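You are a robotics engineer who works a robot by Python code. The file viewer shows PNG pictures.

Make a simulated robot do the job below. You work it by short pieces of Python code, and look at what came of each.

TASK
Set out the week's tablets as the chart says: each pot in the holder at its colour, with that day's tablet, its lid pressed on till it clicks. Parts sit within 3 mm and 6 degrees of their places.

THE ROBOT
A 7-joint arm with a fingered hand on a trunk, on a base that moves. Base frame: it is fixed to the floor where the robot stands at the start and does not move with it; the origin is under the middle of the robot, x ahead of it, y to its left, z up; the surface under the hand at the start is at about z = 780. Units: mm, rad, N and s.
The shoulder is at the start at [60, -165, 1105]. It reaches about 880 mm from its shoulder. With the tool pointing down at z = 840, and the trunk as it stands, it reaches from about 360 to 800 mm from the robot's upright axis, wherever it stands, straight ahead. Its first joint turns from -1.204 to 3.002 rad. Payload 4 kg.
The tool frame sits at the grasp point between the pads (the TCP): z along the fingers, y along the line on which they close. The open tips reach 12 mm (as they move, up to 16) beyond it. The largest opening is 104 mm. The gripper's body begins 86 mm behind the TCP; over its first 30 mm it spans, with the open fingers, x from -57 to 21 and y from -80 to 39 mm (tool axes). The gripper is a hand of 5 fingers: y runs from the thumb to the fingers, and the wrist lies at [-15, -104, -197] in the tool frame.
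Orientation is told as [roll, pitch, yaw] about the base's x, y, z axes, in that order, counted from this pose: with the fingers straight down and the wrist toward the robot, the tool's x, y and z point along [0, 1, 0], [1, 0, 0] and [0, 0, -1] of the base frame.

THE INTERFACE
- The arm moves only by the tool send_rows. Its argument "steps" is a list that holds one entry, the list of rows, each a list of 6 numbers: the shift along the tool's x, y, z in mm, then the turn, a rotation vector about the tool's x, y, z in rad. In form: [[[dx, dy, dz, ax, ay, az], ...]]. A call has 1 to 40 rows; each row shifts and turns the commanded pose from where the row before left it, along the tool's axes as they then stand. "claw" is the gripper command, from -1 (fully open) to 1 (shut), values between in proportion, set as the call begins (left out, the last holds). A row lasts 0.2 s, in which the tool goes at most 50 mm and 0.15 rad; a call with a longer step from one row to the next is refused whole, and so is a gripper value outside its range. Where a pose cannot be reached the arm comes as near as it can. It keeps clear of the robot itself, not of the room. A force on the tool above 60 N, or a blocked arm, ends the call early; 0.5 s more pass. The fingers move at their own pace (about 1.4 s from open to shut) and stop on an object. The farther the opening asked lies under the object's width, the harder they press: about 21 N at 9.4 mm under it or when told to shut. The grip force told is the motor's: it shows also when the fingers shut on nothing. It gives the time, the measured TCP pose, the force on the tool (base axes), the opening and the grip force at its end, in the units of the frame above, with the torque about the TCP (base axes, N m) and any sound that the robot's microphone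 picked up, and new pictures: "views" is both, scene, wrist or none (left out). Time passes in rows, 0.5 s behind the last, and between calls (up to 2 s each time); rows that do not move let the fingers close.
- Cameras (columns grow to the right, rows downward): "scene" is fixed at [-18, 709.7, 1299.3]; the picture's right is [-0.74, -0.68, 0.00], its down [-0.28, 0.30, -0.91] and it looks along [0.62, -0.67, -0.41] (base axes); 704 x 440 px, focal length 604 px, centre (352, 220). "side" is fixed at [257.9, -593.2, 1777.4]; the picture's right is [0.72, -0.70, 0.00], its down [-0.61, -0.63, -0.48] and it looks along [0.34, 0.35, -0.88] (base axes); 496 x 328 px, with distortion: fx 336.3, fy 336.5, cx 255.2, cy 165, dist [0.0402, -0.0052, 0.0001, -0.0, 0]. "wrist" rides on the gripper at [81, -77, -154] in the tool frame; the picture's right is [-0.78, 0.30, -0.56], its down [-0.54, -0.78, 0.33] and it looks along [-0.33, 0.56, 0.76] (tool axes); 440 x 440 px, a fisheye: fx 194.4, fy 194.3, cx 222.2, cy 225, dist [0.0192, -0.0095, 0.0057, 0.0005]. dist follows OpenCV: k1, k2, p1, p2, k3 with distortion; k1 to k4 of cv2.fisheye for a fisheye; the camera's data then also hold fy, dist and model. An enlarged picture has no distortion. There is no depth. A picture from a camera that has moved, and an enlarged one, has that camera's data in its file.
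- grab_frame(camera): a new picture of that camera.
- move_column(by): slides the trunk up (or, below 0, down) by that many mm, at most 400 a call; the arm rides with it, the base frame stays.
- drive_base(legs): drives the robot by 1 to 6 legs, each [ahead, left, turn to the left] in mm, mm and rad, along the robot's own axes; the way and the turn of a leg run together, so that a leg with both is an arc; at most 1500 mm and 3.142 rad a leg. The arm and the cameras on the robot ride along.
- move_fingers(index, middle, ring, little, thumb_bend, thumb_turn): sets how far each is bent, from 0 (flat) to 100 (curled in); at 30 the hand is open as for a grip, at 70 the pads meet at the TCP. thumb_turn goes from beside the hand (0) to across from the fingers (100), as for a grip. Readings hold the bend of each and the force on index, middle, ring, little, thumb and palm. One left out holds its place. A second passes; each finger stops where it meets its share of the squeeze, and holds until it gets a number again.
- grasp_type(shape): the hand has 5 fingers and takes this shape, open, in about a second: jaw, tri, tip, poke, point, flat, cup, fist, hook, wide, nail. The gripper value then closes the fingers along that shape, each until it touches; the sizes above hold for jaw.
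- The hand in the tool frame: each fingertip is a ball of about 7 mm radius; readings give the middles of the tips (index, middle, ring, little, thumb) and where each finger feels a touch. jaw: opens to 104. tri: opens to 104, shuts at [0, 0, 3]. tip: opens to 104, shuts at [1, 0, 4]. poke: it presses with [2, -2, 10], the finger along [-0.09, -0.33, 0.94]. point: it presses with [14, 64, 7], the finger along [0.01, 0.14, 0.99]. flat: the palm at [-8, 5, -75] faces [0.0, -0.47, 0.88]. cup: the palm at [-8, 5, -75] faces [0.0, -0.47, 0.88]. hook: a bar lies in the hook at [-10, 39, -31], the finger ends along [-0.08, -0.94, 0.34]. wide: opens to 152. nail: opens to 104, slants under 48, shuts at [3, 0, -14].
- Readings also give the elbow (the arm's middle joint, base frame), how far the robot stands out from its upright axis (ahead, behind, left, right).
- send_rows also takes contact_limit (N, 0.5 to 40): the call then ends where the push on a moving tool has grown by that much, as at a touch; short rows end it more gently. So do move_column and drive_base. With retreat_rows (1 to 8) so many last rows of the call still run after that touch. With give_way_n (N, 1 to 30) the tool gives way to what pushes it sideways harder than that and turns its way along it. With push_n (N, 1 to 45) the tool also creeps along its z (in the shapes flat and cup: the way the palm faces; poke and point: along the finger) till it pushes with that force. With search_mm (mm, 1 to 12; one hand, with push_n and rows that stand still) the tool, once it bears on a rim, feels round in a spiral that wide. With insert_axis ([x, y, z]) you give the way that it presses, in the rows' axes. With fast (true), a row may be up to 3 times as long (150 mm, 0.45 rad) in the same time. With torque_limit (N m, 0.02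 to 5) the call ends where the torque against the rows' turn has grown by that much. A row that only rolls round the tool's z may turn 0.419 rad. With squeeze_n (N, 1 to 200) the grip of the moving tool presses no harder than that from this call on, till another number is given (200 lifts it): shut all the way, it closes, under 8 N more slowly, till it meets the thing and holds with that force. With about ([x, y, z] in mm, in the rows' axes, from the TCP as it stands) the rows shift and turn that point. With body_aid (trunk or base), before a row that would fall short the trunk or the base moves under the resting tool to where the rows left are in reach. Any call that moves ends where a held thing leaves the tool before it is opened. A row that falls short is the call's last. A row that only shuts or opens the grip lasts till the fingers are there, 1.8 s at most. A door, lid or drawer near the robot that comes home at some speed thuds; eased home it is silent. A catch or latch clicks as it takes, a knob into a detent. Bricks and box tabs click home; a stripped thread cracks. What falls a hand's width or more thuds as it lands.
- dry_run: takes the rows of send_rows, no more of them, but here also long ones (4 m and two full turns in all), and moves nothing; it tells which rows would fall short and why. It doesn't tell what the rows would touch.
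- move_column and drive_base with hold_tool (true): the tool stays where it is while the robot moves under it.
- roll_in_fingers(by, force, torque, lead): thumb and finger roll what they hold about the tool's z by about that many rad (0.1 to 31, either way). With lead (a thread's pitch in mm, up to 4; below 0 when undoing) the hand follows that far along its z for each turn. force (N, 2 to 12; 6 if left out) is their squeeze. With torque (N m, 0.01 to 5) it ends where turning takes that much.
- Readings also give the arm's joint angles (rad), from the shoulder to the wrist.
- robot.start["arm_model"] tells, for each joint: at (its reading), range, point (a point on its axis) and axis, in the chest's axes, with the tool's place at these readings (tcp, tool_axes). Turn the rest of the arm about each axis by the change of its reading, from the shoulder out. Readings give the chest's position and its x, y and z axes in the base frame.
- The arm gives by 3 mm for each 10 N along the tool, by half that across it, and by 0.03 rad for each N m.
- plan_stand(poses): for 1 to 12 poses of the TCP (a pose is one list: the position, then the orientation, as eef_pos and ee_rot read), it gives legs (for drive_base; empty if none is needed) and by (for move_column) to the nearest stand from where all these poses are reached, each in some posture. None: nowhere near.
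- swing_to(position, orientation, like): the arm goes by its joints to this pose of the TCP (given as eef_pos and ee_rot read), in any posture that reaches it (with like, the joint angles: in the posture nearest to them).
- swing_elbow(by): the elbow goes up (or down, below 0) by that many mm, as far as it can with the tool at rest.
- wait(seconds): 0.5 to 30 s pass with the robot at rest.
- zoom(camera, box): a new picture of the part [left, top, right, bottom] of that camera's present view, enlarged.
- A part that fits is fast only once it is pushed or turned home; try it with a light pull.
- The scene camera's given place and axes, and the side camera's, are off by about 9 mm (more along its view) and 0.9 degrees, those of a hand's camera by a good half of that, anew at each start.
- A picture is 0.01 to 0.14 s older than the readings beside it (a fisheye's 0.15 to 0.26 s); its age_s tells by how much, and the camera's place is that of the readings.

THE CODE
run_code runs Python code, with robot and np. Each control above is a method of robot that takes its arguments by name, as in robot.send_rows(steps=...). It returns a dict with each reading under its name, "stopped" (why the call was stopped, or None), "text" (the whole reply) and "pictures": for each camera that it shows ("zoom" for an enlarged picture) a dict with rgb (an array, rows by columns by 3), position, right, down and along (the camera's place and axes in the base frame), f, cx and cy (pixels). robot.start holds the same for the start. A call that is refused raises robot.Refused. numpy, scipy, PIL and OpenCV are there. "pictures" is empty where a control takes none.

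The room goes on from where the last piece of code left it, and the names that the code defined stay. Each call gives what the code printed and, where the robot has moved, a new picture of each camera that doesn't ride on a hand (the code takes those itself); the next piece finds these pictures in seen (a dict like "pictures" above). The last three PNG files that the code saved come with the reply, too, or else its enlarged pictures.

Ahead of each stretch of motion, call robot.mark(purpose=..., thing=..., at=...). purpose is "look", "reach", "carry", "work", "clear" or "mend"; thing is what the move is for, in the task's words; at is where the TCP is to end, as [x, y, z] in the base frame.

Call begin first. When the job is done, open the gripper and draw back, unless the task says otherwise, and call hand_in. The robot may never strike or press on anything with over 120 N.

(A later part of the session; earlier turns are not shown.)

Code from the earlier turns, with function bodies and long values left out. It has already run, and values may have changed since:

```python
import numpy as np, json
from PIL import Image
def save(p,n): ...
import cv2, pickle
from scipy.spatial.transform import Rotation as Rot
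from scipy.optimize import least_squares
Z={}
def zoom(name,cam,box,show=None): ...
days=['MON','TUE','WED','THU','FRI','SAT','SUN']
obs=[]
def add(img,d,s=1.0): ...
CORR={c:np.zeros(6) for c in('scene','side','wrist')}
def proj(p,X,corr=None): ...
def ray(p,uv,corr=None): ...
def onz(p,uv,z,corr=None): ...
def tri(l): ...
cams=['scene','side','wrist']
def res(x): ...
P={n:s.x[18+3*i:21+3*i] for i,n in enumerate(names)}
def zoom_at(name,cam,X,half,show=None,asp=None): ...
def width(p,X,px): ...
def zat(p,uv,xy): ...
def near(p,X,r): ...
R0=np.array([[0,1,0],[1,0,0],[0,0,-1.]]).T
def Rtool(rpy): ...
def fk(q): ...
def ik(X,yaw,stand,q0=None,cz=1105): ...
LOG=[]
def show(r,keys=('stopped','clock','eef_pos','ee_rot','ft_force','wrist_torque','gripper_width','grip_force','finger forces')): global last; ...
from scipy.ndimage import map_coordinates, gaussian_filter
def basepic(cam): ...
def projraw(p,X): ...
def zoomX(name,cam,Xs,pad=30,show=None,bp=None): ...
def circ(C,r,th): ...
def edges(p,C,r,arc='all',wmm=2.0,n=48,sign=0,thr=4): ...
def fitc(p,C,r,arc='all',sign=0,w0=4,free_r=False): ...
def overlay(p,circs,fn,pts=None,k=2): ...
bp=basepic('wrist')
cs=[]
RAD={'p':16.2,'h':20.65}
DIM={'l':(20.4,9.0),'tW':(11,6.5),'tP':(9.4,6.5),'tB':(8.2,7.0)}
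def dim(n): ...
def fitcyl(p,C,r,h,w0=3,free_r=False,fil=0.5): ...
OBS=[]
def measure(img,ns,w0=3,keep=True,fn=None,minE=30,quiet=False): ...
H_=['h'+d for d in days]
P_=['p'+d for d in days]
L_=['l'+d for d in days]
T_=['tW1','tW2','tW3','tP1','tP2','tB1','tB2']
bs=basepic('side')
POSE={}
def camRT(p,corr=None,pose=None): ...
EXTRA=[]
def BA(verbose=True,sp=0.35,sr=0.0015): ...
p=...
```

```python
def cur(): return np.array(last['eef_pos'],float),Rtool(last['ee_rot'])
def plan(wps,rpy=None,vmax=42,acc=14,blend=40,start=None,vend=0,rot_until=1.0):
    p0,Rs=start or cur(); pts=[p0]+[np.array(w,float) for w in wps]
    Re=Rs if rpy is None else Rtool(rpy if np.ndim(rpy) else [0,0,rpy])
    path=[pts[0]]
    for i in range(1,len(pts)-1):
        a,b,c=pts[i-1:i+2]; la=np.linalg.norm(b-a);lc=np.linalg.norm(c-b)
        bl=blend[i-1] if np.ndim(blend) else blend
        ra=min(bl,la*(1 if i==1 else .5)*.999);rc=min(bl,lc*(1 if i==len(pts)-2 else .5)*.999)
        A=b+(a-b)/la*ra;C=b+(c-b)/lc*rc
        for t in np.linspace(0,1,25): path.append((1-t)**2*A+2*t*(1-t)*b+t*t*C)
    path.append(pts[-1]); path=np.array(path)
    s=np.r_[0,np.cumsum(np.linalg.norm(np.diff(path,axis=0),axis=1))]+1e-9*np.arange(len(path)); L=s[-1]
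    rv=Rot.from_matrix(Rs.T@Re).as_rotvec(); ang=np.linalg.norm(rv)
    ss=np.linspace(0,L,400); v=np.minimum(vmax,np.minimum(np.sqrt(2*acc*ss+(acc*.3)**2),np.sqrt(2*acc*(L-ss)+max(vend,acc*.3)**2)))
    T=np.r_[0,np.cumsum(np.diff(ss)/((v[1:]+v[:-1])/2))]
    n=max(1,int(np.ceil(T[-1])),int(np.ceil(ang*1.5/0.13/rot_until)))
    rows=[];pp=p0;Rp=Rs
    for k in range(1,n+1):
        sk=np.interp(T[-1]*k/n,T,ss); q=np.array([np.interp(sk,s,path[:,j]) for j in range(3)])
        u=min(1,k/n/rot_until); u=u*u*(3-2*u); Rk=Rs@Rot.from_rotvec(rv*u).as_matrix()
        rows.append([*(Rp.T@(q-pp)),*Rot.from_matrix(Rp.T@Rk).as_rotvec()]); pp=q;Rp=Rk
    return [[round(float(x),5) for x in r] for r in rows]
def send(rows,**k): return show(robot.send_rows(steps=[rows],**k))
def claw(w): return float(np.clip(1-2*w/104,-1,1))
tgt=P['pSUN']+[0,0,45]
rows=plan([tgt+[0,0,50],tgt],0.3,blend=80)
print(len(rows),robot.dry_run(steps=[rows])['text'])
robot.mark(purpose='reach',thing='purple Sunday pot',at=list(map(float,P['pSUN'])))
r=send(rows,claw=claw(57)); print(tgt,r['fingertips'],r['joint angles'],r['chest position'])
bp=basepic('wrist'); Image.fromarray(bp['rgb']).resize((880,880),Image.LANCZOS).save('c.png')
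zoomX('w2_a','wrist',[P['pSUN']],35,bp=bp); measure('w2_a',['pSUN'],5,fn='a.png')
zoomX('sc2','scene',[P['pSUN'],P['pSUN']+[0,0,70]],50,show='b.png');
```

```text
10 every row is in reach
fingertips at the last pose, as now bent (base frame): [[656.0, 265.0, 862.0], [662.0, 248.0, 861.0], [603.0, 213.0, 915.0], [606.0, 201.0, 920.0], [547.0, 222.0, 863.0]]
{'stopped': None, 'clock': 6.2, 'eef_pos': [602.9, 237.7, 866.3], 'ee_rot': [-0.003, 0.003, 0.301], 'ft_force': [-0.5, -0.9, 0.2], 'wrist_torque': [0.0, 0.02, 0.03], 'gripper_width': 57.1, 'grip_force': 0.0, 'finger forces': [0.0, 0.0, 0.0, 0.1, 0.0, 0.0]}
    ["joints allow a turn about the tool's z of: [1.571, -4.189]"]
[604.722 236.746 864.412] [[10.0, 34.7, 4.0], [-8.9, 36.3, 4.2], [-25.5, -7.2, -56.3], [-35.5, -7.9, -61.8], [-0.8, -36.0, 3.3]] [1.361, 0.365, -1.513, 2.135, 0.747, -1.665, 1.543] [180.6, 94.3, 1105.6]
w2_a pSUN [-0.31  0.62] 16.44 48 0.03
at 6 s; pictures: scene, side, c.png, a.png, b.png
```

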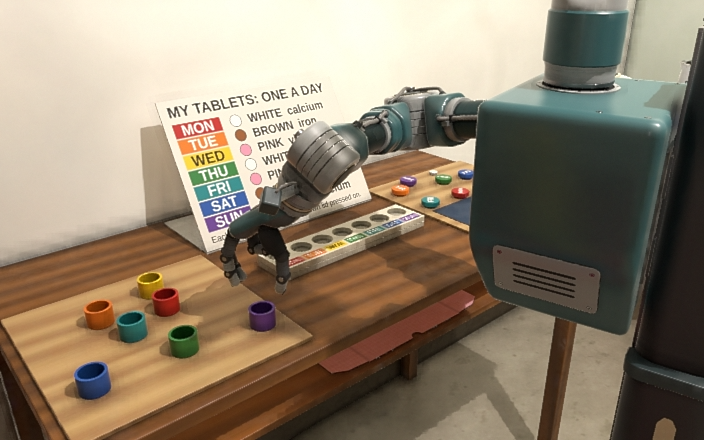

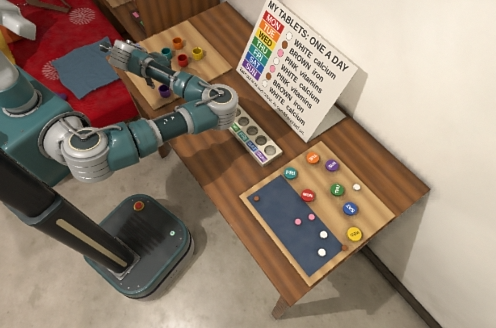

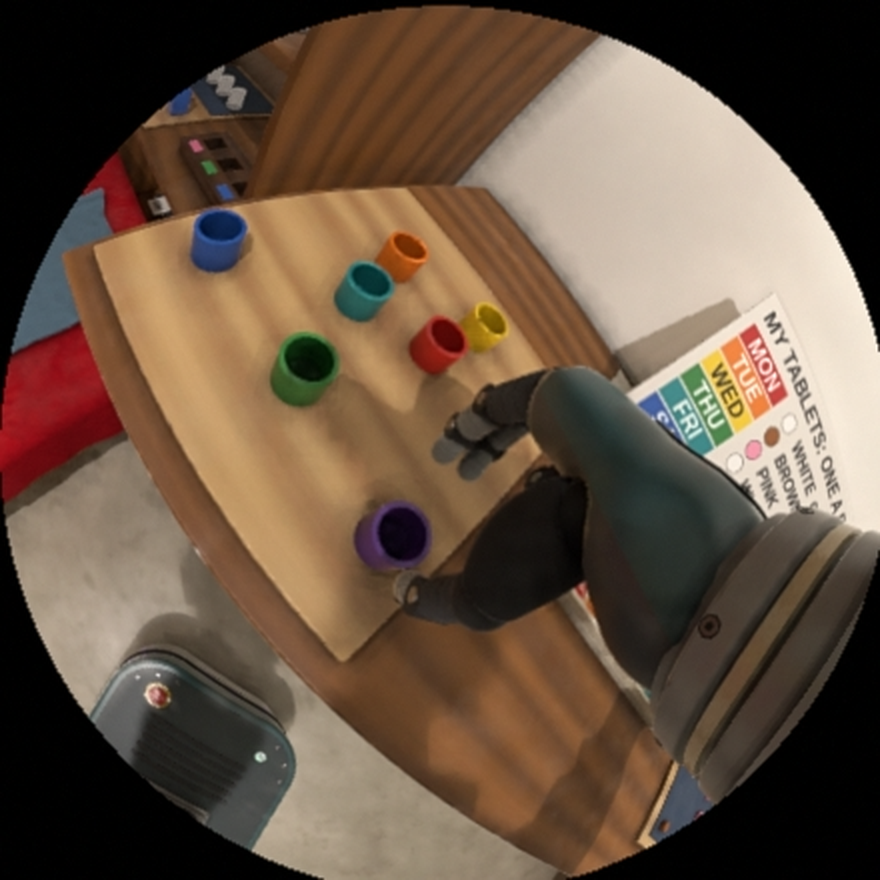

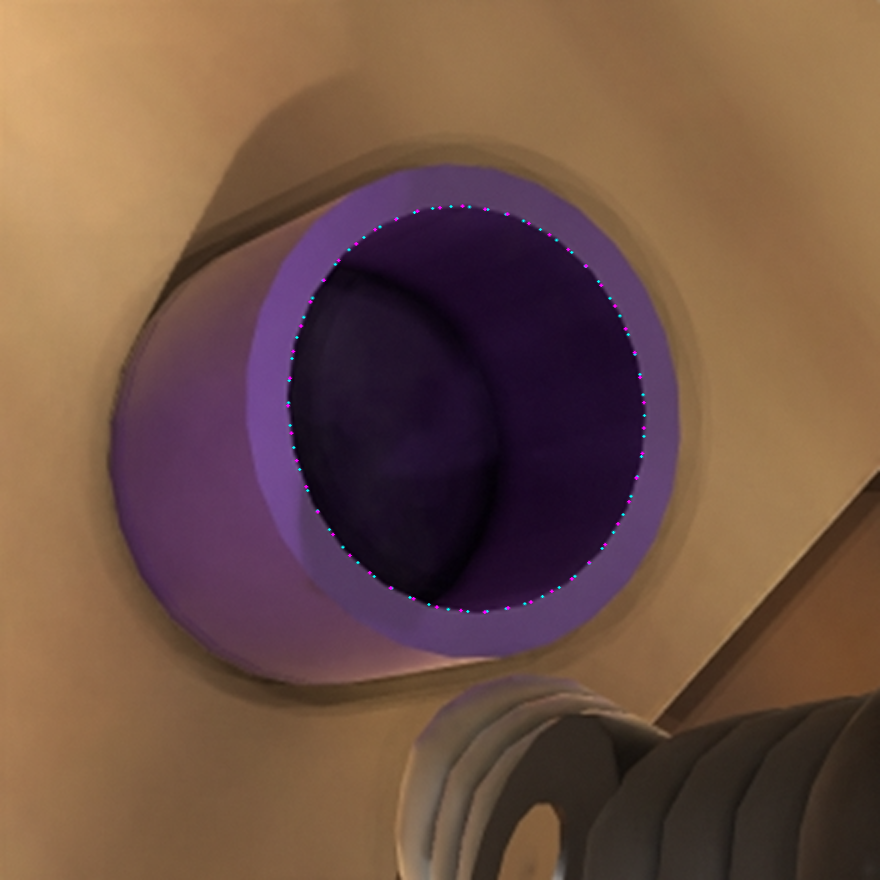

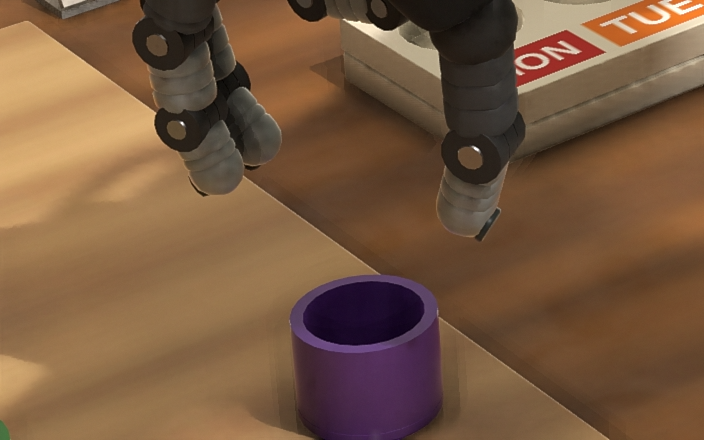

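```python
for d in['THU','SAT','FRI','MON']:
    zoomX('w2_'+d,'wrist',[P['p'+d]],32,bp=bp); measure('w2_'+d,['p'+d],5)
BA(2)
def tips():
    p0,R=cur(); return p0+np.array(last['fingertips'])@R.T
def sph(p,C,r,n=60):
    R,t=camRT(p); d=C-t; d/=np.linalg.norm(d); a=np.cross(d,[0,0,1]);a/=np.linalg.norm(a);b=np.cross(d,a)
    th=np.linspace(0,2*np.pi,n,endpoint=False); return proj(p,C+r*(np.cos(th)[:,None]*a+np.sin(th)[:,None]*b))
def ovtips(p,fn,idx=(0,1,4),k=2):
    return overlay(p,[],fn,np.concatenate([sph(p,tips()[i],7) for i in idx]),k)
p=zoomX('sc2t','scene',tips()[[0,1,4]],14); ovtips(p,'a.png')
p=zoomX('w2t','wrist',tips()[[0,1,4]],14,bp=bp); ovtips(p,'b.png')
p=zoomX('sd2t','side',tips()[[0,1,4]],25); ovtips(p,'c.png');
```

```text
w2_THU pTHU [-0.05  0.94] 16.46 48 0.01 
w2_SAT pSAT [0.27 1.64] 16.52 48 0.03 
w2_FRI pFRI [0.49 1.02] 16.52 48 0.05 
w2_MON pMON [0.46 0.69] 16.48 48 0.04 
cost 35.7 363 radii [16.259 20.652]
scene [-0.68  0.79 -7.93] [ 7.9 -2.2  6.7]
side [-2.54  1.23  0.76] [-5.9  6.6 -5.3]
wrist [0.93 1.23 0.08] [-4.1 -8.2 -7.1]
wrist sd [2.09 2.05 2.85] [1.9 1.5 2. ]
(np.float64(505.7), np.float64(293.8), np.float64(1020.4)) [ 0.12 -0.17 -0.28] [-1.   0.1  0.2]
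(np.float64(603.8), np.float64(70.5), np.float64(1187.2)) [-0.16  0.11  0.32] [1.  0.7 0.2]
start [ 0.58  0.31 -0.3 ] [-1.5 -1.9 -0.2]
hFRI [ 714.82 -114.17  805.69] [-1.5  0.   0.6] [2.6 2.4 2.8]
hMON [736.96  84.81 805.68] [-1.7 -0.1  0.6] [2.6 2.4 2.8]
hSAT [ 709.28 -163.89  805.69] [-1.4  0.1  0.6] [2.6 2.4 2.8]
hSUN [ 703.85 -213.62  805.67] [-1.4  0.1  0.5] [2.6 2.5 2.8]
hTHU [720.38 -64.4  805.68] [-1.5  0.   0.6] [2.6 2.4 2.8]
hTUE [731.45  35.09 805.68] [-1.6 -0.   0.6] [2.6 2.4 2.8]
hWED [725.91 -14.65 805.68] [-1.6 -0.   0.6] [2.6 2.4 2.8]
lFRI [ 690.98 -318.22  804.47] [-1.3  0.1  0.5] [2.7 2.5 2.8]
lMON [ 672.84 -409.72  804.45] [-1.2  0.1  0.5] [2.7 2.6 2.8]
lSAT [ 733.65 -529.28  804.45] [-1.1  0.2  0.5] [2.9 2.8 2.8]
lSUN [ 811.04 -393.35  804.46] [-1.3  0.3  0.5] [2.9 2.7 2.8]
lTHU [ 754.86 -461.01  804.45] [-1.2  0.2  0.5] [2.9 2.7 2.8]
lTUE [ 786.44 -330.97  804.47] [-1.3  0.2  0.5] [2.8 2.7 2.8]
lWED [ 679.14 -588.04  804.45] [-1.   0.2  0.5] [2.9 2.8 2.8]
pFRI [723.03 382.38 820.02] [-1.9 -0.3  0.6] [2.6 2.5 2.7]
pMON [747.23 311.01 820.  ] [-1.9 -0.2  0.6] [2.6 2.5 2.7]
pSAT [648.07 478.88 819.99] [-1.9 -0.4  0.6] [2.6 2.5 2.7]
pSUN [603.02 236.53 820.01] [-1.7 -0.2  0.6] [2.4 2.3 2.7]
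pTHU [635.05 352.41 820.03] [-1.8 -0.3  0.6] [2.5 2.4 2.7]
pTUE [790.92 398.59 820.  ] [-2.  -0.3  0.6] [2.7 2.6 2.7]
pWED [812.06 299.53 819.97] [-1.9 -0.2  0.6] [2.7 2.6 2.7]
tB1 [ 550.36 -304.55  799.44] [-1.2  0.   0.5] [2.5 2.4 2.9]
tB2 [ 627.43 -592.49  799.01] [-1.   0.2  0.5] [2.9 2.7 2.9]
tP1 [ 589.55 -446.12  798.93] [-1.1  0.1  0.5] [2.7 2.5 2.9]
tP2 [ 629.92 -464.99  798.92] [-1.1  0.1  0.5] [2.8 2.6 2.9]
tW1 [ 810.55 -497.65  796.76] [-1.2  0.3  0.5] [3.1 2.8 2.9]
tW2 [ 614.39 -526.05  798.78] [-1.1  0.1  0.5] [2.8 2.6 2.9]
tW3 [ 570.51 -556.2   798.82] [-1.   0.1  0.5] [2.8 2.6 2.9]
at 6 s; pictures: a.png, b.png, c.png
```

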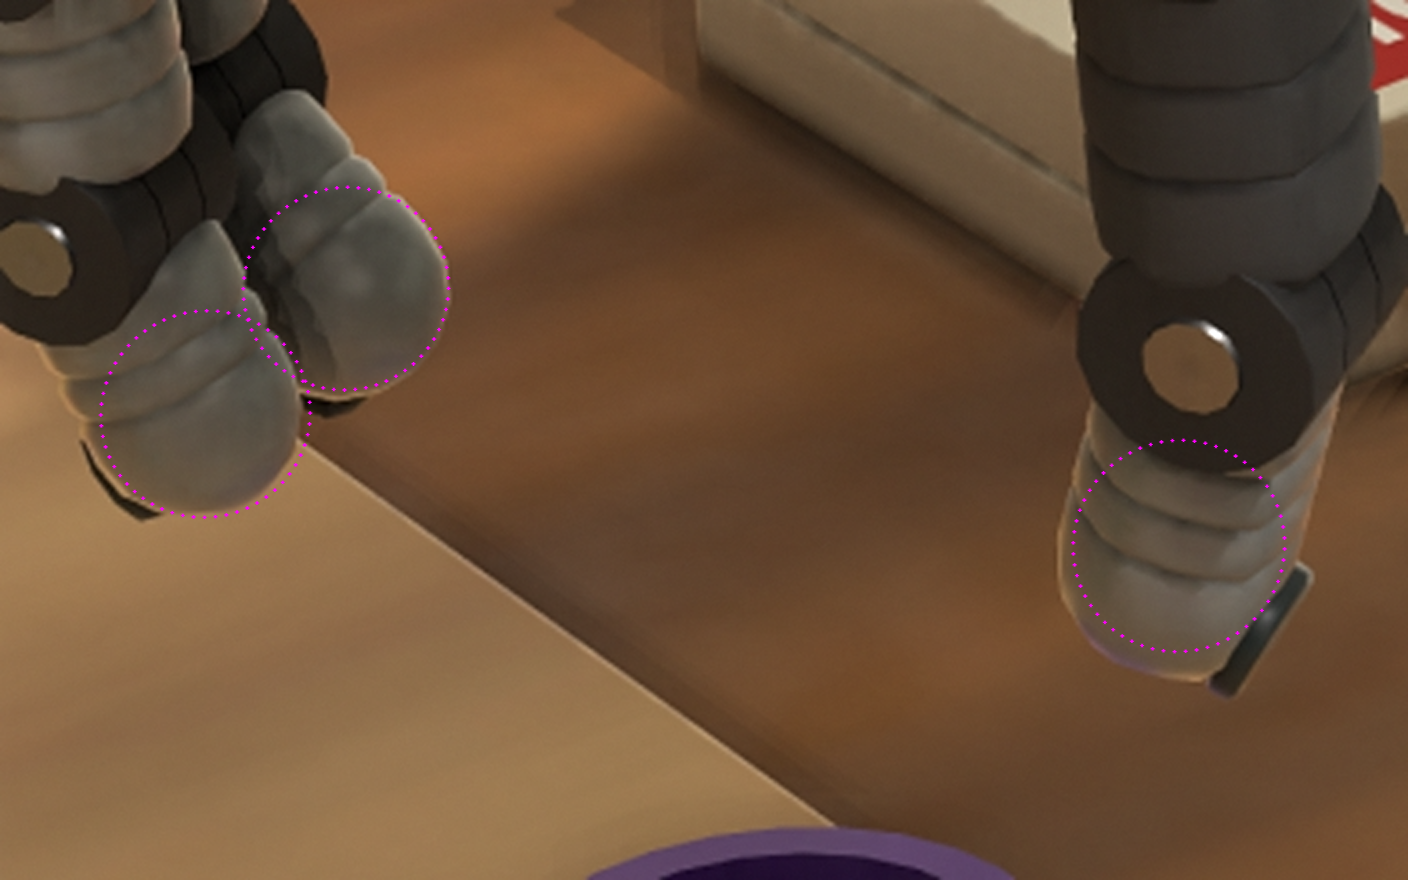

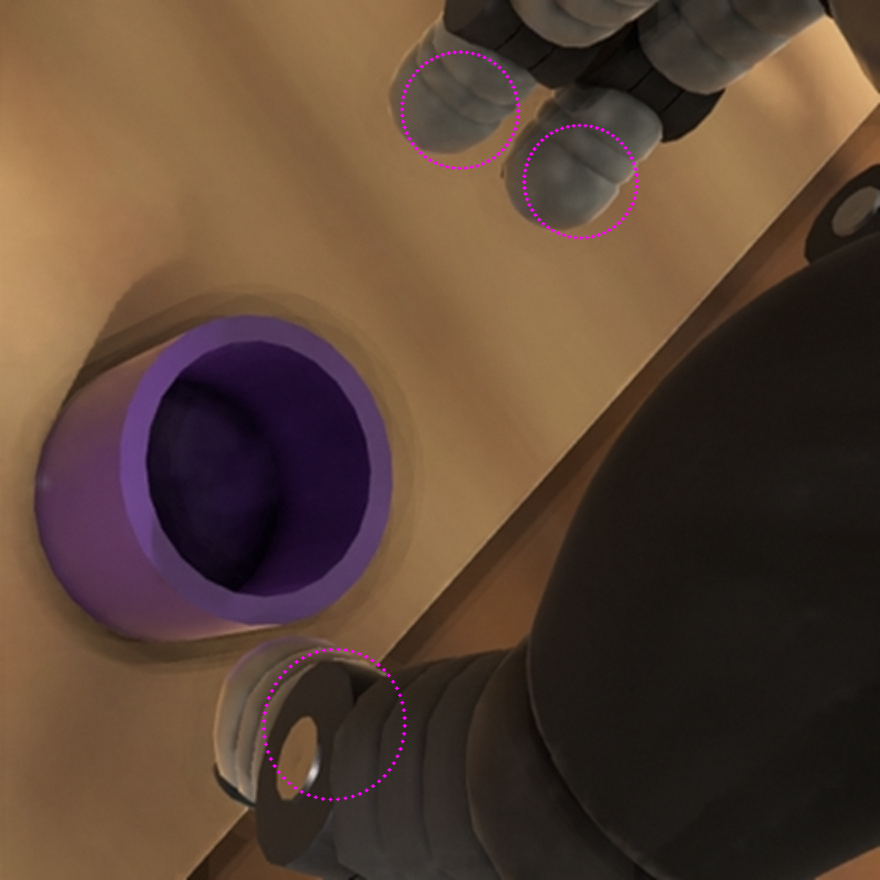

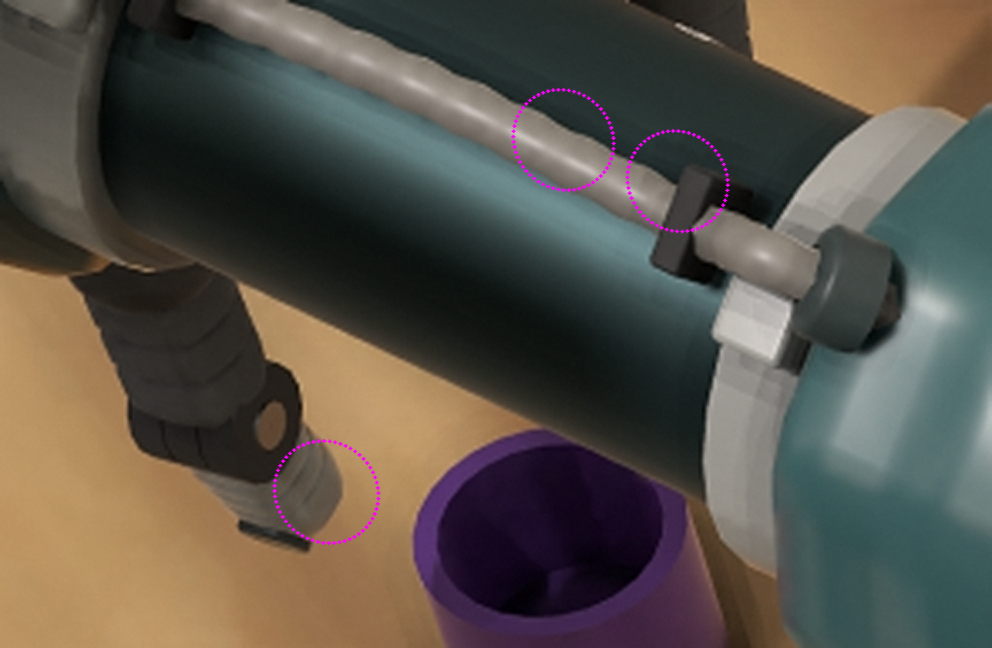

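```python
def addtip(img,X,uv,sig=0.8):
    p=Z[img]; d=np.array([(uv[0]-p['cx'])/p['f'],(uv[1]-p['cy'])/p['f'],1]); d/=np.linalg.norm(d); X=np.array(X)
    def e(corr,Q):
        R,t=camRT(p,corr); return np.cross((X-t)@R,d)/sig
    EXTRA.append(e)
T=tips()
for img,i,uv in[('sc2t',0,(195,410)),('sc2t',1,(346,293)),('sc2t',4,(1175,562)),('w2t',0,(446,96)),('w2t',1,(560,175)),('w2t',4,(297,716)),('sd2t',4,(287,483))]:
    addtip(img,T[i],np.array(uv)/2)
BA(2)
print([e(CORR,P).round(1) for e in EXTRA])
```

```text
cost 40.9 384 radii [16.281 20.679]
scene [-2.19  0.83 -4.41] [ 7.8 -0.5  7.4]
side [0.64 3.32 0.76] [-5.9  7.6 -3.6]
wrist [3.43 2.21 3.91] [-5.3 -7.5 -5.7]
wrist sd [0.47 0.46 0.85] [1.8 1.4 1.7]
(np.float64(505.7), np.float64(293.8), np.float64(1020.4)) [ 0.2  -0.12 -0.34] [-0.8  0.1  0.2]
(np.float64(603.8), np.float64(70.5), np.float64(1187.2)) [-0.07  0.12  0.42] [1.2 0.3 0.2]
start [ 0.68  0.58 -0.31] [-0.9 -2.4  0.1]
hFRI [ 717.5  -118.02  803.49] [ 2.7 -3.8 -2.2] [0.8 0.7 0.6]
hMON [740.07  81.19 803.48] [ 3.1 -3.6 -2.2] [0.7 0.6 0.6]
hSAT [ 711.86 -167.79  803.49] [ 2.6 -3.9 -2.2] [0.9 0.8 0.6]
hSUN [ 706.32 -217.56  803.46] [ 2.5 -3.9 -2.2] [0.9 0.9 0.6]
hTHU [723.17 -68.19 803.47] [ 2.8 -3.8 -2.2] [0.8 0.7 0.6]
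hTUE [734.45  31.41 803.48] [ 3.  -3.7 -2.2] [0.7 0.6 0.6]
hWED [728.8  -18.39 803.47] [ 2.9 -3.7 -2.2] [0.7 0.6 0.6]
lFRI [ 693.22 -322.27  802.27] [ 2.2 -4.1 -2.2] [1.1 1.  0.7]
lMON [ 674.88 -413.85  802.25] [ 2.  -4.1 -2.2] [1.2 1.2 0.7]
lSAT [ 735.53 -533.7   802.25] [ 1.9 -4.4 -2.2] [1.5 1.4 0.7]
lSUN [ 813.3  -397.76  802.26] [ 2.3 -4.4 -2.2] [1.3 1.2 0.7]
lTHU [ 756.91 -465.38  802.26] [ 2.  -4.4 -2.2] [1.4 1.3 0.7]
lTUE [ 788.78 -335.24  802.27] [ 2.3 -4.3 -2.2] [1.2 1.1 0.7]
lWED [ 680.83 -592.42  802.25] [ 1.7 -4.4 -2.2] [1.5 1.5 0.7]
pFRI [726.72 379.17 817.83] [ 3.7 -3.2 -2.2] [0.7 0.6 0.6]
pMON [750.81 307.66 817.8 ] [ 3.6 -3.4 -2.2] [0.7 0.6 0.6]
pSAT [651.85 475.95 817.79] [ 3.8 -2.9 -2.2] [0.8 0.7 0.6]
pSUN [606.25 233.35 817.81] [ 3.2 -3.2 -2.2] [0.6 0.5 0.6]
pTHU [638.56 349.33 817.83] [ 3.5 -3.1 -2.2] [0.7 0.5 0.6]
pTUE [794.73 395.28 817.8 ] [ 3.8 -3.3 -2.2] [0.8 0.7 0.6]
pWED [815.7  296.05 817.78] [ 3.6 -3.5 -2.2] [0.7 0.7 0.6]
tB1 [ 552.44 -308.32  797.24] [ 2.1 -3.8 -2.2] [1.1 1.1 1.1]
tB2 [ 629.04 -596.77  796.8 ] [ 1.6 -4.3 -2.2] [1.6 1.5 1.1]
tP1 [ 591.41 -450.14  796.72] [ 1.9 -4.  -2.2] [1.3 1.2 1.1]
tP2 [ 631.79 -469.12  796.71] [ 1.9 -4.1 -2.2] [1.4 1.3 1.1]
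tW1 [ 812.61 -502.17  794.54] [ 2.1 -4.5 -2.2] [1.6 1.4 1.1]
tW2 [ 616.12 -530.23  796.57] [ 1.7 -4.2 -2.2] [1.4 1.4 1.1]
tW3 [ 572.12 -560.32  796.61] [ 1.6 -4.1 -2.2] [1.5 1.4 1.1]
[array([ 0.8, -0. ,  0.2]), array([ 0.1,  0.8, -0.1]), array([-0.8,  0.1, -0.1]), array([ 0.6,  1.2, -0. ]), array([-0.3, -0.2,  0. ]), array([ 1.1, -1. ,  0.5]), array([-0.3, -0.7, -0.2])]
at 6 s; pictures: none, as the robot has not moved
```

```python
ZG=815.8
tgt=np.r_[P['pSUN'][:2],ZG]
r=send(plan([tgt+[0,0,25],tgt],0.3,vmax=25,acc=10,blend=20)); print(tgt,r['fingertips'])
r=send([[0]*6],claw=1,squeeze_n=12); print(r['text'])
bp=basepic('wrist')
zoomX('w3_a','wrist',[P['pSUN']],35,bp=bp); measure('w3_a',['pSUN'],3,fn='a.png',keep=False)
zoomX('sc3','scene',[P['pSUN']],45); measure('sc3',['pSUN'],3,fn='b.png',keep=False)
```

```text
{'stopped': None, 'clock': 7.4, 'eef_pos': [605.3, 236.2, 814.2], 'ee_rot': [0.003, -0.002, 0.3], 'ft_force': [-0.6, -0.2, -0.7], 'wrist_torque': [0.02, 0.0, 0.0], 'gripper_width': 57.1, 'grip_force': 0.0, 'finger forces': [0.0, 0.0, 0.0, 0.1, 0.0, 0.0]}
    ["joints allow a turn about the tool's z of: [1.571, -4.189]"]
[606.247 233.346 815.8  ] [[10.0, 34.7, 4.0], [-8.9, 36.3, 4.2], [-25.5, -7.2, -56.3], [-35.5, -7.9, -61.8], [-0.8, -36.0, 3.3]]
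{'stopped': None, 'clock': 8.9, 'eef_pos': [605.6, 236.2, 814.2], 'ee_rot': [0.003, -0.002, 0.3], 'ft_force': [0.1, -0.2, -0.1], 'wrist_torque': [0.03, 0.03, 0.0], 'gripper_width': 32.7, 'grip_force': 12.2, 'finger forces': [3.6, 4.4, 0.0, 0.1, 8.0, 0.0]}
    ['mean force: [-0.15, -0.06, 0.04]', 'touch: [[6.3, 17.0, 4.0], [-8.4, 17.0, 4.0], -, -, [0.4, -19.7, 2.8]]', "joints allow a turn about the tool's z of: [1.571, -4.189]"]
clock: 8.9
eef_pos: [605.6, 236.2, 814.2]
ee_rot: [0.003, -0.002, 0.3]
ft_force: [0.1, -0.2, -0.1]
mean force: [-0.15, -0.06, 0.04]
wrist_torque: [0.03, 0.03, 0.0]
gripper_width: 32.7
grip_force: 12.2
shape: tri
bend: [59.0, 58.0, 97.0, 98.0, 55.0, 100.0]
finger forces: [3.6, 4.4, 0.0, 0.1, 8.0, 0.0]
fingertips: [[9.9, 21.3, 4.4], [-9.8, 21.6, 4.2], [-25.6, -6.7, -58.3], [-36.2, -7.4, -63.8], [0.8, -25.8, 2.5]]
touch: [[6.3, 17.0, 4.0], [-8.4, 17.0, 4.0], -, -, [0.4, -19.7, 2.8]]
joint angles: [1.285, 0.387, -1.602, 2.105, 0.62, -1.578, 1.56]
elbow: [583.9, -120.2, 1014.3]
joints allow a turn about the tool's z of: [1.571, -4.189]
trunk travel left (down, up): [-600.0, 310.0]
robot x, y, heading: [175.6, 94.7, 0.153]
stands out: [507.0, 240.0, 240.0, 334.0]
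chest position: [180.6, 94.2, 1105.7]
chest axes: [[0.9888, 0.1489, -0.0025], [-0.1489, 0.9889, 0.0014], [0.0027, -0.001, 1.0]]
w3_a pSUN [-0.2 -0.4] 18.8 23 0.34 BAD
sc3 pSUN [-0.7  -1.03] 16.22 48 0.1
at 9 s; pictures: scene, side, a.png, b.png
```

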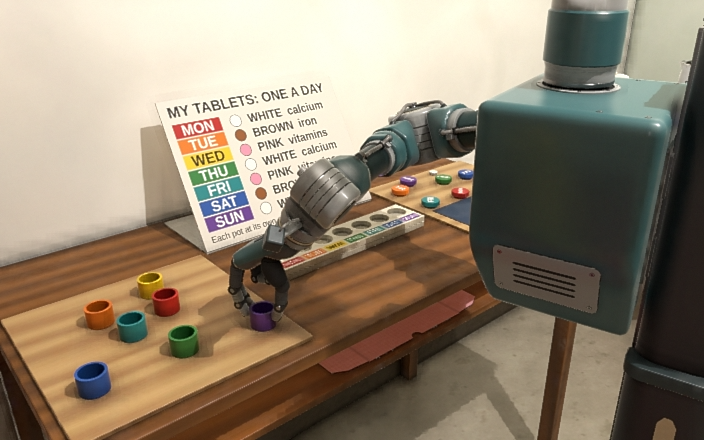

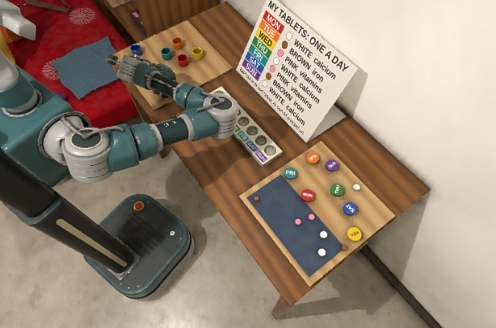

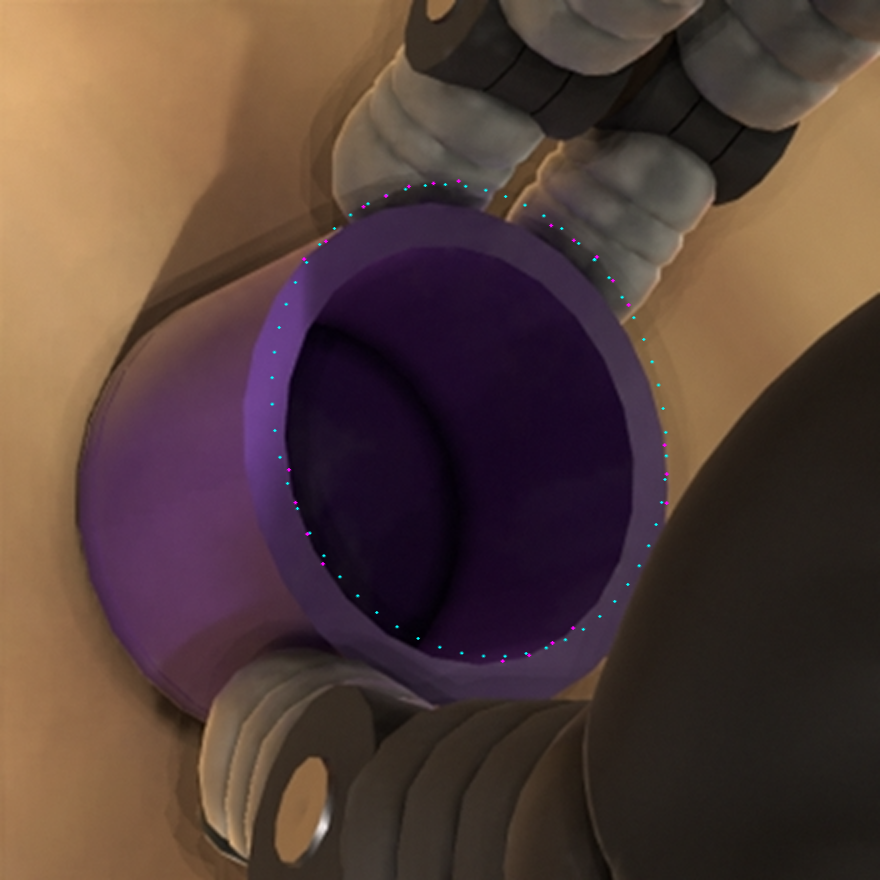

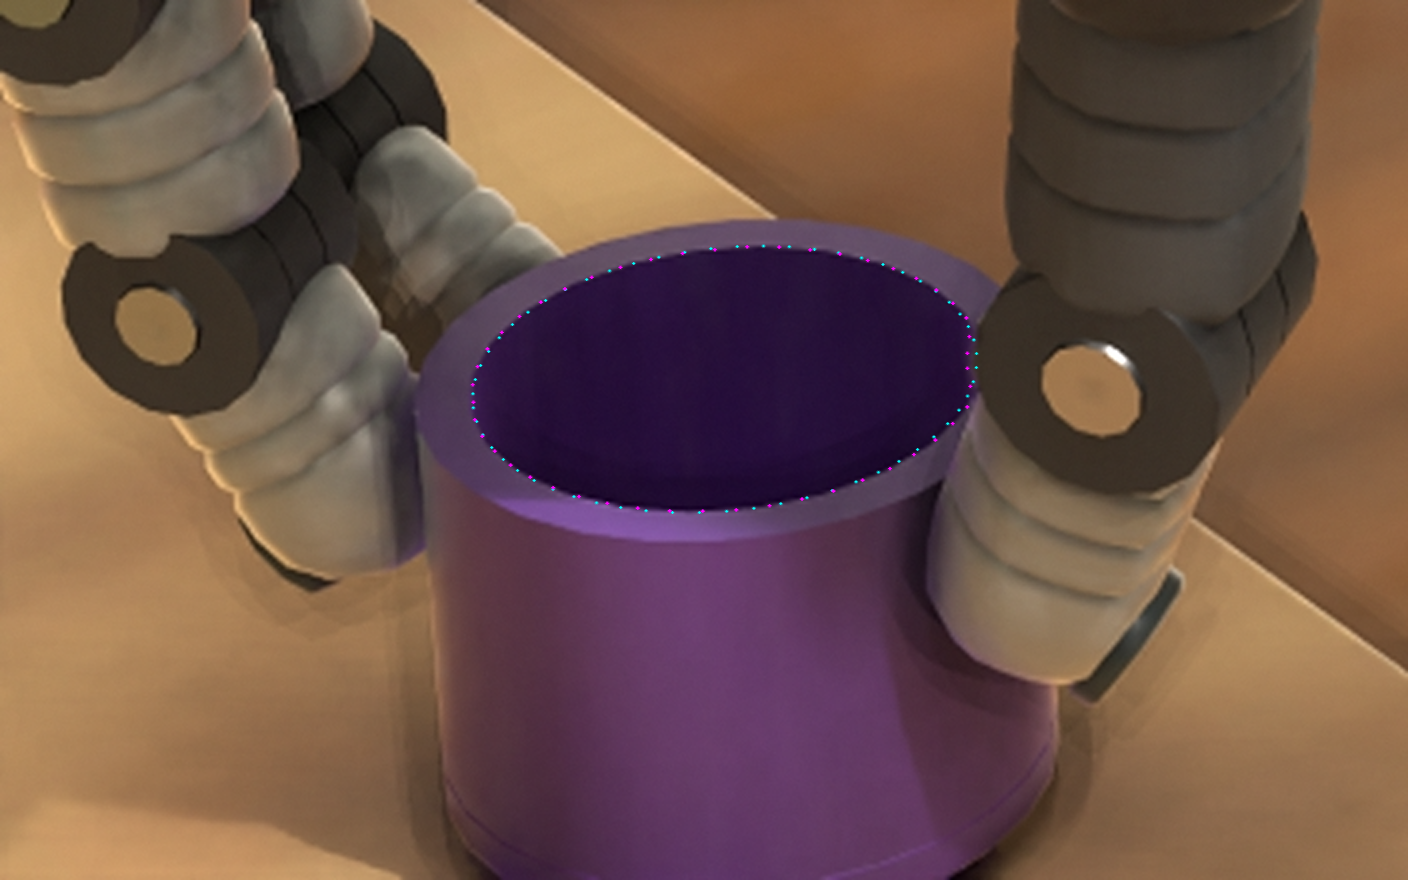

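```python
import re
for d in['THU','SAT','FRI','MON']:
    zoomX('w3_'+d,'wrist',[P['p'+d]],32,bp=bp); measure('w3_'+d,['p'+d],4)
C,r_,E,e=fitc(Z['w3_a'],P['pSUN']+[-2,1,0],16.28,sign=1,w0=3); print(C-P['pSUN'],len(E),e)
C,r_,E,e=fitc(Z['w3_a'],C,16.28,sign=1,w0=1.5,free_r=True); print(C-P['pSUN'],r_,len(E),e)
overlay(Z['w3_a'],[(C,r_)],'a.png')
print(tips().round(1))
for row in([0]*6,[0,0,-200,0,0,0],[0,100,0,0,0,0]):
    d=robot.dry_run(steps=[[row]]); print({k:v for k,v in d.items() if k!='text'})
```

```text
w3_THU pTHU [-2.14 -1.15] 16.32 48 0.01 
w3_SAT pSAT [-2.55 -1.78] 16.28 48 0.02 
w3_FRI pFRI [-2.82 -1.23] 16.32 48 0.05 
w3_MON pMON [-2.74 -0.74] 16.31 48 0.04 
[-3.301 -1.402  0.   ] 48 0.09041606274289199
[-3.301 -1.401  0.   ] 16.37184097422227 48 0.02848329861114189
[[623.  252.  809.9]
 [629.1 233.2 810. ]
 [606.7 209.6 872.4]
 [609.2 199.2 877.9]
 [580.7 229.3 811.7]]
{'stopped': None, 'every row is in reach': '', 'fingertips at the last pose, as now bent (base frame)': [[624.0, 250.0, 811.0], [630.0, 233.0, 811.0], [607.0, 209.0, 873.0], [609.0, 198.0, 879.0], [582.0, 227.0, 812.0]], 'pictures': {}}
{'stopped': None, 'every row is in reach': '', 'fingertips at the last pose, as now bent (base frame)': [[623.0, 249.0, 1011.0], [630.0, 232.0, 1011.0], [607.0, 208.0, 1073.0], [609.0, 198.0, 1079.0], [581.0, 227.0, 1012.0]], 'pictures': {}}
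{'stopped': None, 'every row is in reach': '', 'fingertips at the last pose, as now bent (base frame)': [[720.0, 279.0, 811.0], [726.0, 262.0, 811.0], [703.0, 238.0, 873.0], [705.0, 228.0, 879.0], [677.0, 257.0, 812.0]], 'pictures': {}}
at 9 s; pictures: scene, side, a.png
```

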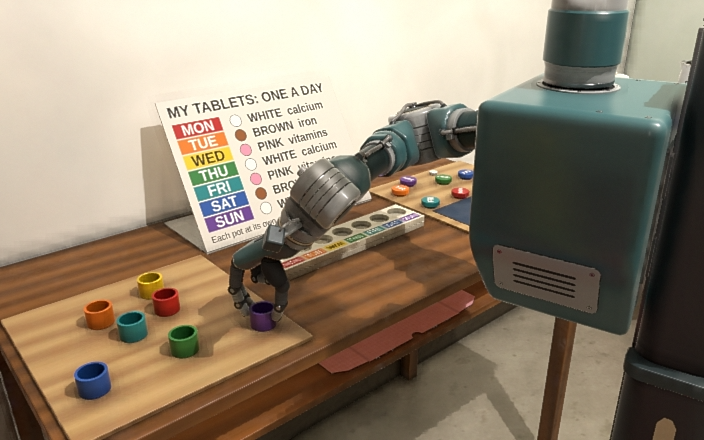

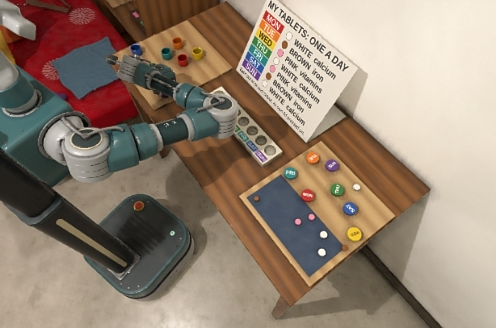

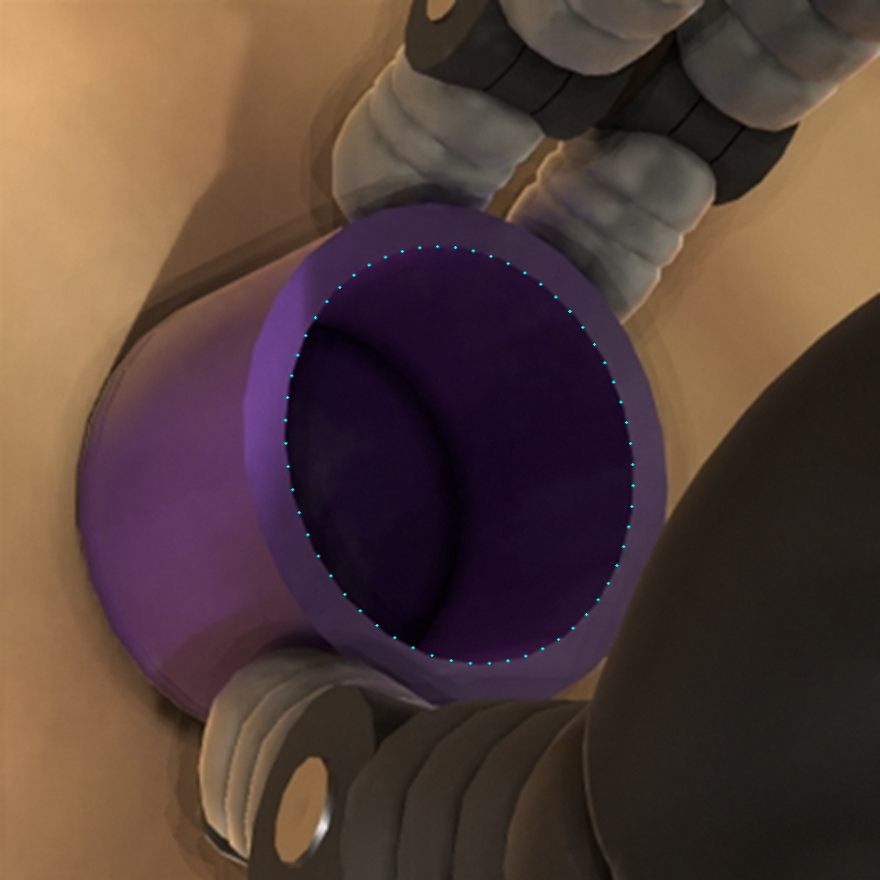

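```python
KEY='fingertips at the last pose, as now bent (base frame)'
def cmdpose(n=6):
    ft=np.array(last['fingertips']); A=[];B=[]; rs=np.random.RandomState(1)
    for k in range(n):
        d=rs.uniform(-1,1,3)*[400,400,200]-[0,0,200] if k else np.zeros(3)
        o=robot.dry_run(steps=[[[*map(float,d),0,0,0]]])
        if KEY in o: A.append(ft+d);B.append(np.array(o[KEY]))
    A=np.concatenate(A);B=np.concatenate(B)
    Rr,_=Rot.align_vectors(B-B.mean(0),A-A.mean(0)); R=Rr.as_matrix(); t=B.mean(0)-R@A.mean(0)
    return t,R,np.abs(A@R.T+t-B).max(),len(A)
def rpy(R): return Rot.from_matrix(R@R0.T).as_euler('xyz')
t,R,e,n=cmdpose(10); print(t,rpy(R)*1e3,e,n)
BA(1,sp=1.2,sr=0.003)
def truepose(p):
    # tool pose that belongs to the corrected camera pose of picture p
    Rc0=p['_R']; tc0=np.array(p['position']); e=POSE[p['pose']]
    Rc,tc=camRT(p); dR=Rot.from_rotvec(e[3:]).as_matrix()
    return dR,tc,e[:3]
for im,L in(('w2_a',LOG[2]),('w3_THU',LOG[4])):
    dR,tc,dt=truepose(Z[im]); p0=np.array(L['eef_pos']); R_=Rtool(L['ee_rot'])
    print(im,p0,L['ee_rot'],'->',dR@(p0-tc)+tc+dt,rpy(dR@R_)*1e3)
    p,R_,_=fk(L['joint angles']); ax=np.array(L['chest axes']).T; print('  fk',ax@p+L['chest position'],rpy(ax@R_)*1e3)
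```

```text
[606.5   234.904 814.705] [  1.745  -3.863 299.542] 1.4446924681935798 50
cost 41.7 406 radii [16.282 20.661]
scene [-1.68  0.9  -3.47] [ 7.9 -1.3  7.1]
side [0.65 2.82 1.93] [-5.8  7.6 -4.4]
wrist [3.26 2.43 4.14] [-4.3 -6.6 -5.2]
wrist sd [0.55 0.59 1.07] [2.3 1.9 2.5]
(np.float64(505.7), np.float64(293.8), np.float64(1020.4)) [ 0.34 -0.44 -0.52] [-0.3  0.5  1.6]
(np.float64(506.9), np.float64(288.5), np.float64(969.0)) [1.46 0.84 0.24] [ 1.1 -1.2 -0.8]
(np.float64(603.8), np.float64(70.5), np.float64(1187.2)) [0.19 0.39 0.47] [0.9 1.5 1.1]
start [ 1.1   1.43 -0.32] [-1.8 -1.4  0.3]
w2_a [602.9 237.7 866.3] [-0.003, 0.003, 0.301] -> [603.247 237.367 865.752] [ -3.154   3.575 302.636]
  fk [600.271 240.847 866.449] [ -4.153   0.995 300.658]
w3_THU [605.6 236.2 814.2] [0.003, -0.002, 0.3] -> [607.209 237.124 814.504] [  3.648  -3.467 299.214]
  fk [604.021 237.867 816.503] [  1.941  -5.78  302.822]
at 9 s; pictures: scene, side
```

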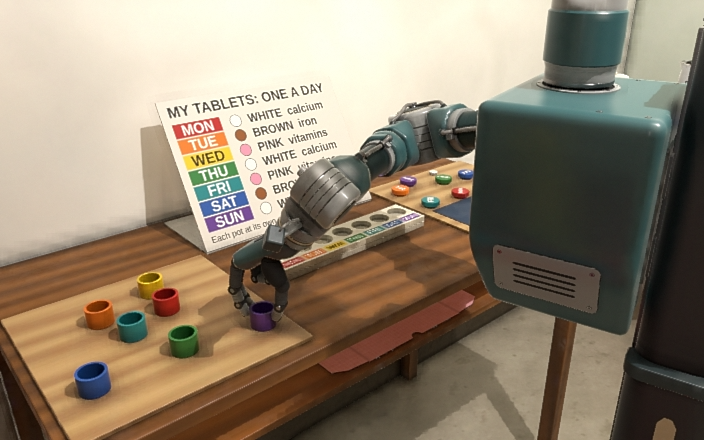

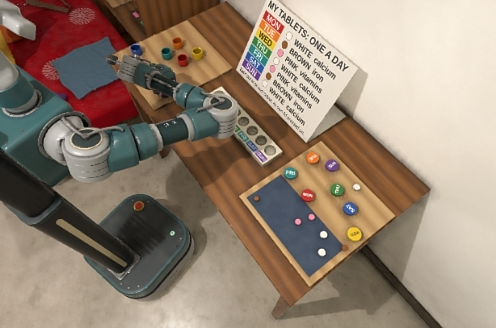

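```python
def Rz(y): return Rtool([0,0,y])
off=np.array([-3.6,-3.4,0])
p0,_=cur(); YH=0.1
tgt=np.r_[(P['hSUN']-Rz(YH)@off)[:2],837.5]
rows=plan([[p0[0],p0[1],878],[tgt[0],tgt[1],878],tgt],YH,blend=[45,35])
print(len(rows),robot.dry_run(steps=[rows])['text'])
robot.mark(purpose='carry',thing='purple Sunday pot',at=[float(tgt[0]),float(tgt[1]),818.])
r=send(rows); print(tgt)
bp=basepic('wrist'); Image.fromarray(bp['rgb']).resize((880,880),Image.LANCZOS).save('c.png')
zoomX('w4_a','wrist',[P['hSUN']+[0,0,30],P['hSUN'],P['hSAT']],28,bp=bp,show='a.png')
zoomX('sc4','scene',[P['hSUN']+[0,0,30],P['hSUN'],P['hSAT']],35,show='b.png');
```

```text
16 every row is in reach
fingertips at the last pose, as now bent (base frame): [[730.0, -203.0, 835.0], [733.0, -221.0, 835.0], [706.0, -240.0, 897.0], [706.0, -251.0, 903.0], [685.0, -217.0, 835.0]]
{'stopped': None, 'clock': 12.6, 'eef_pos': [710.3, -215.5, 838.1], 'ee_rot': [0.0, -0.001, 0.099], 'ft_force': [-0.5, -1.0, -0.4], 'wrist_torque': [0.01, 0.0, 0.0], 'gripper_width': 31.8, 'grip_force': 12.1, 'finger forces': [5.2, 5.7, 0.0, 0.0, 11.1, 0.0]}
    ['touch: [[7.4, 16.3, 4.3], [-8.9, 17.2, 4.2], -, -, [0.9, -20.3, 2.4]]', "joints allow a turn about the tool's z of: [2.443, -3.316]"]
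[ 709.691 -213.173  837.5  ]
at 13 s; pictures: scene, side, c.png, a.png, b.png
```

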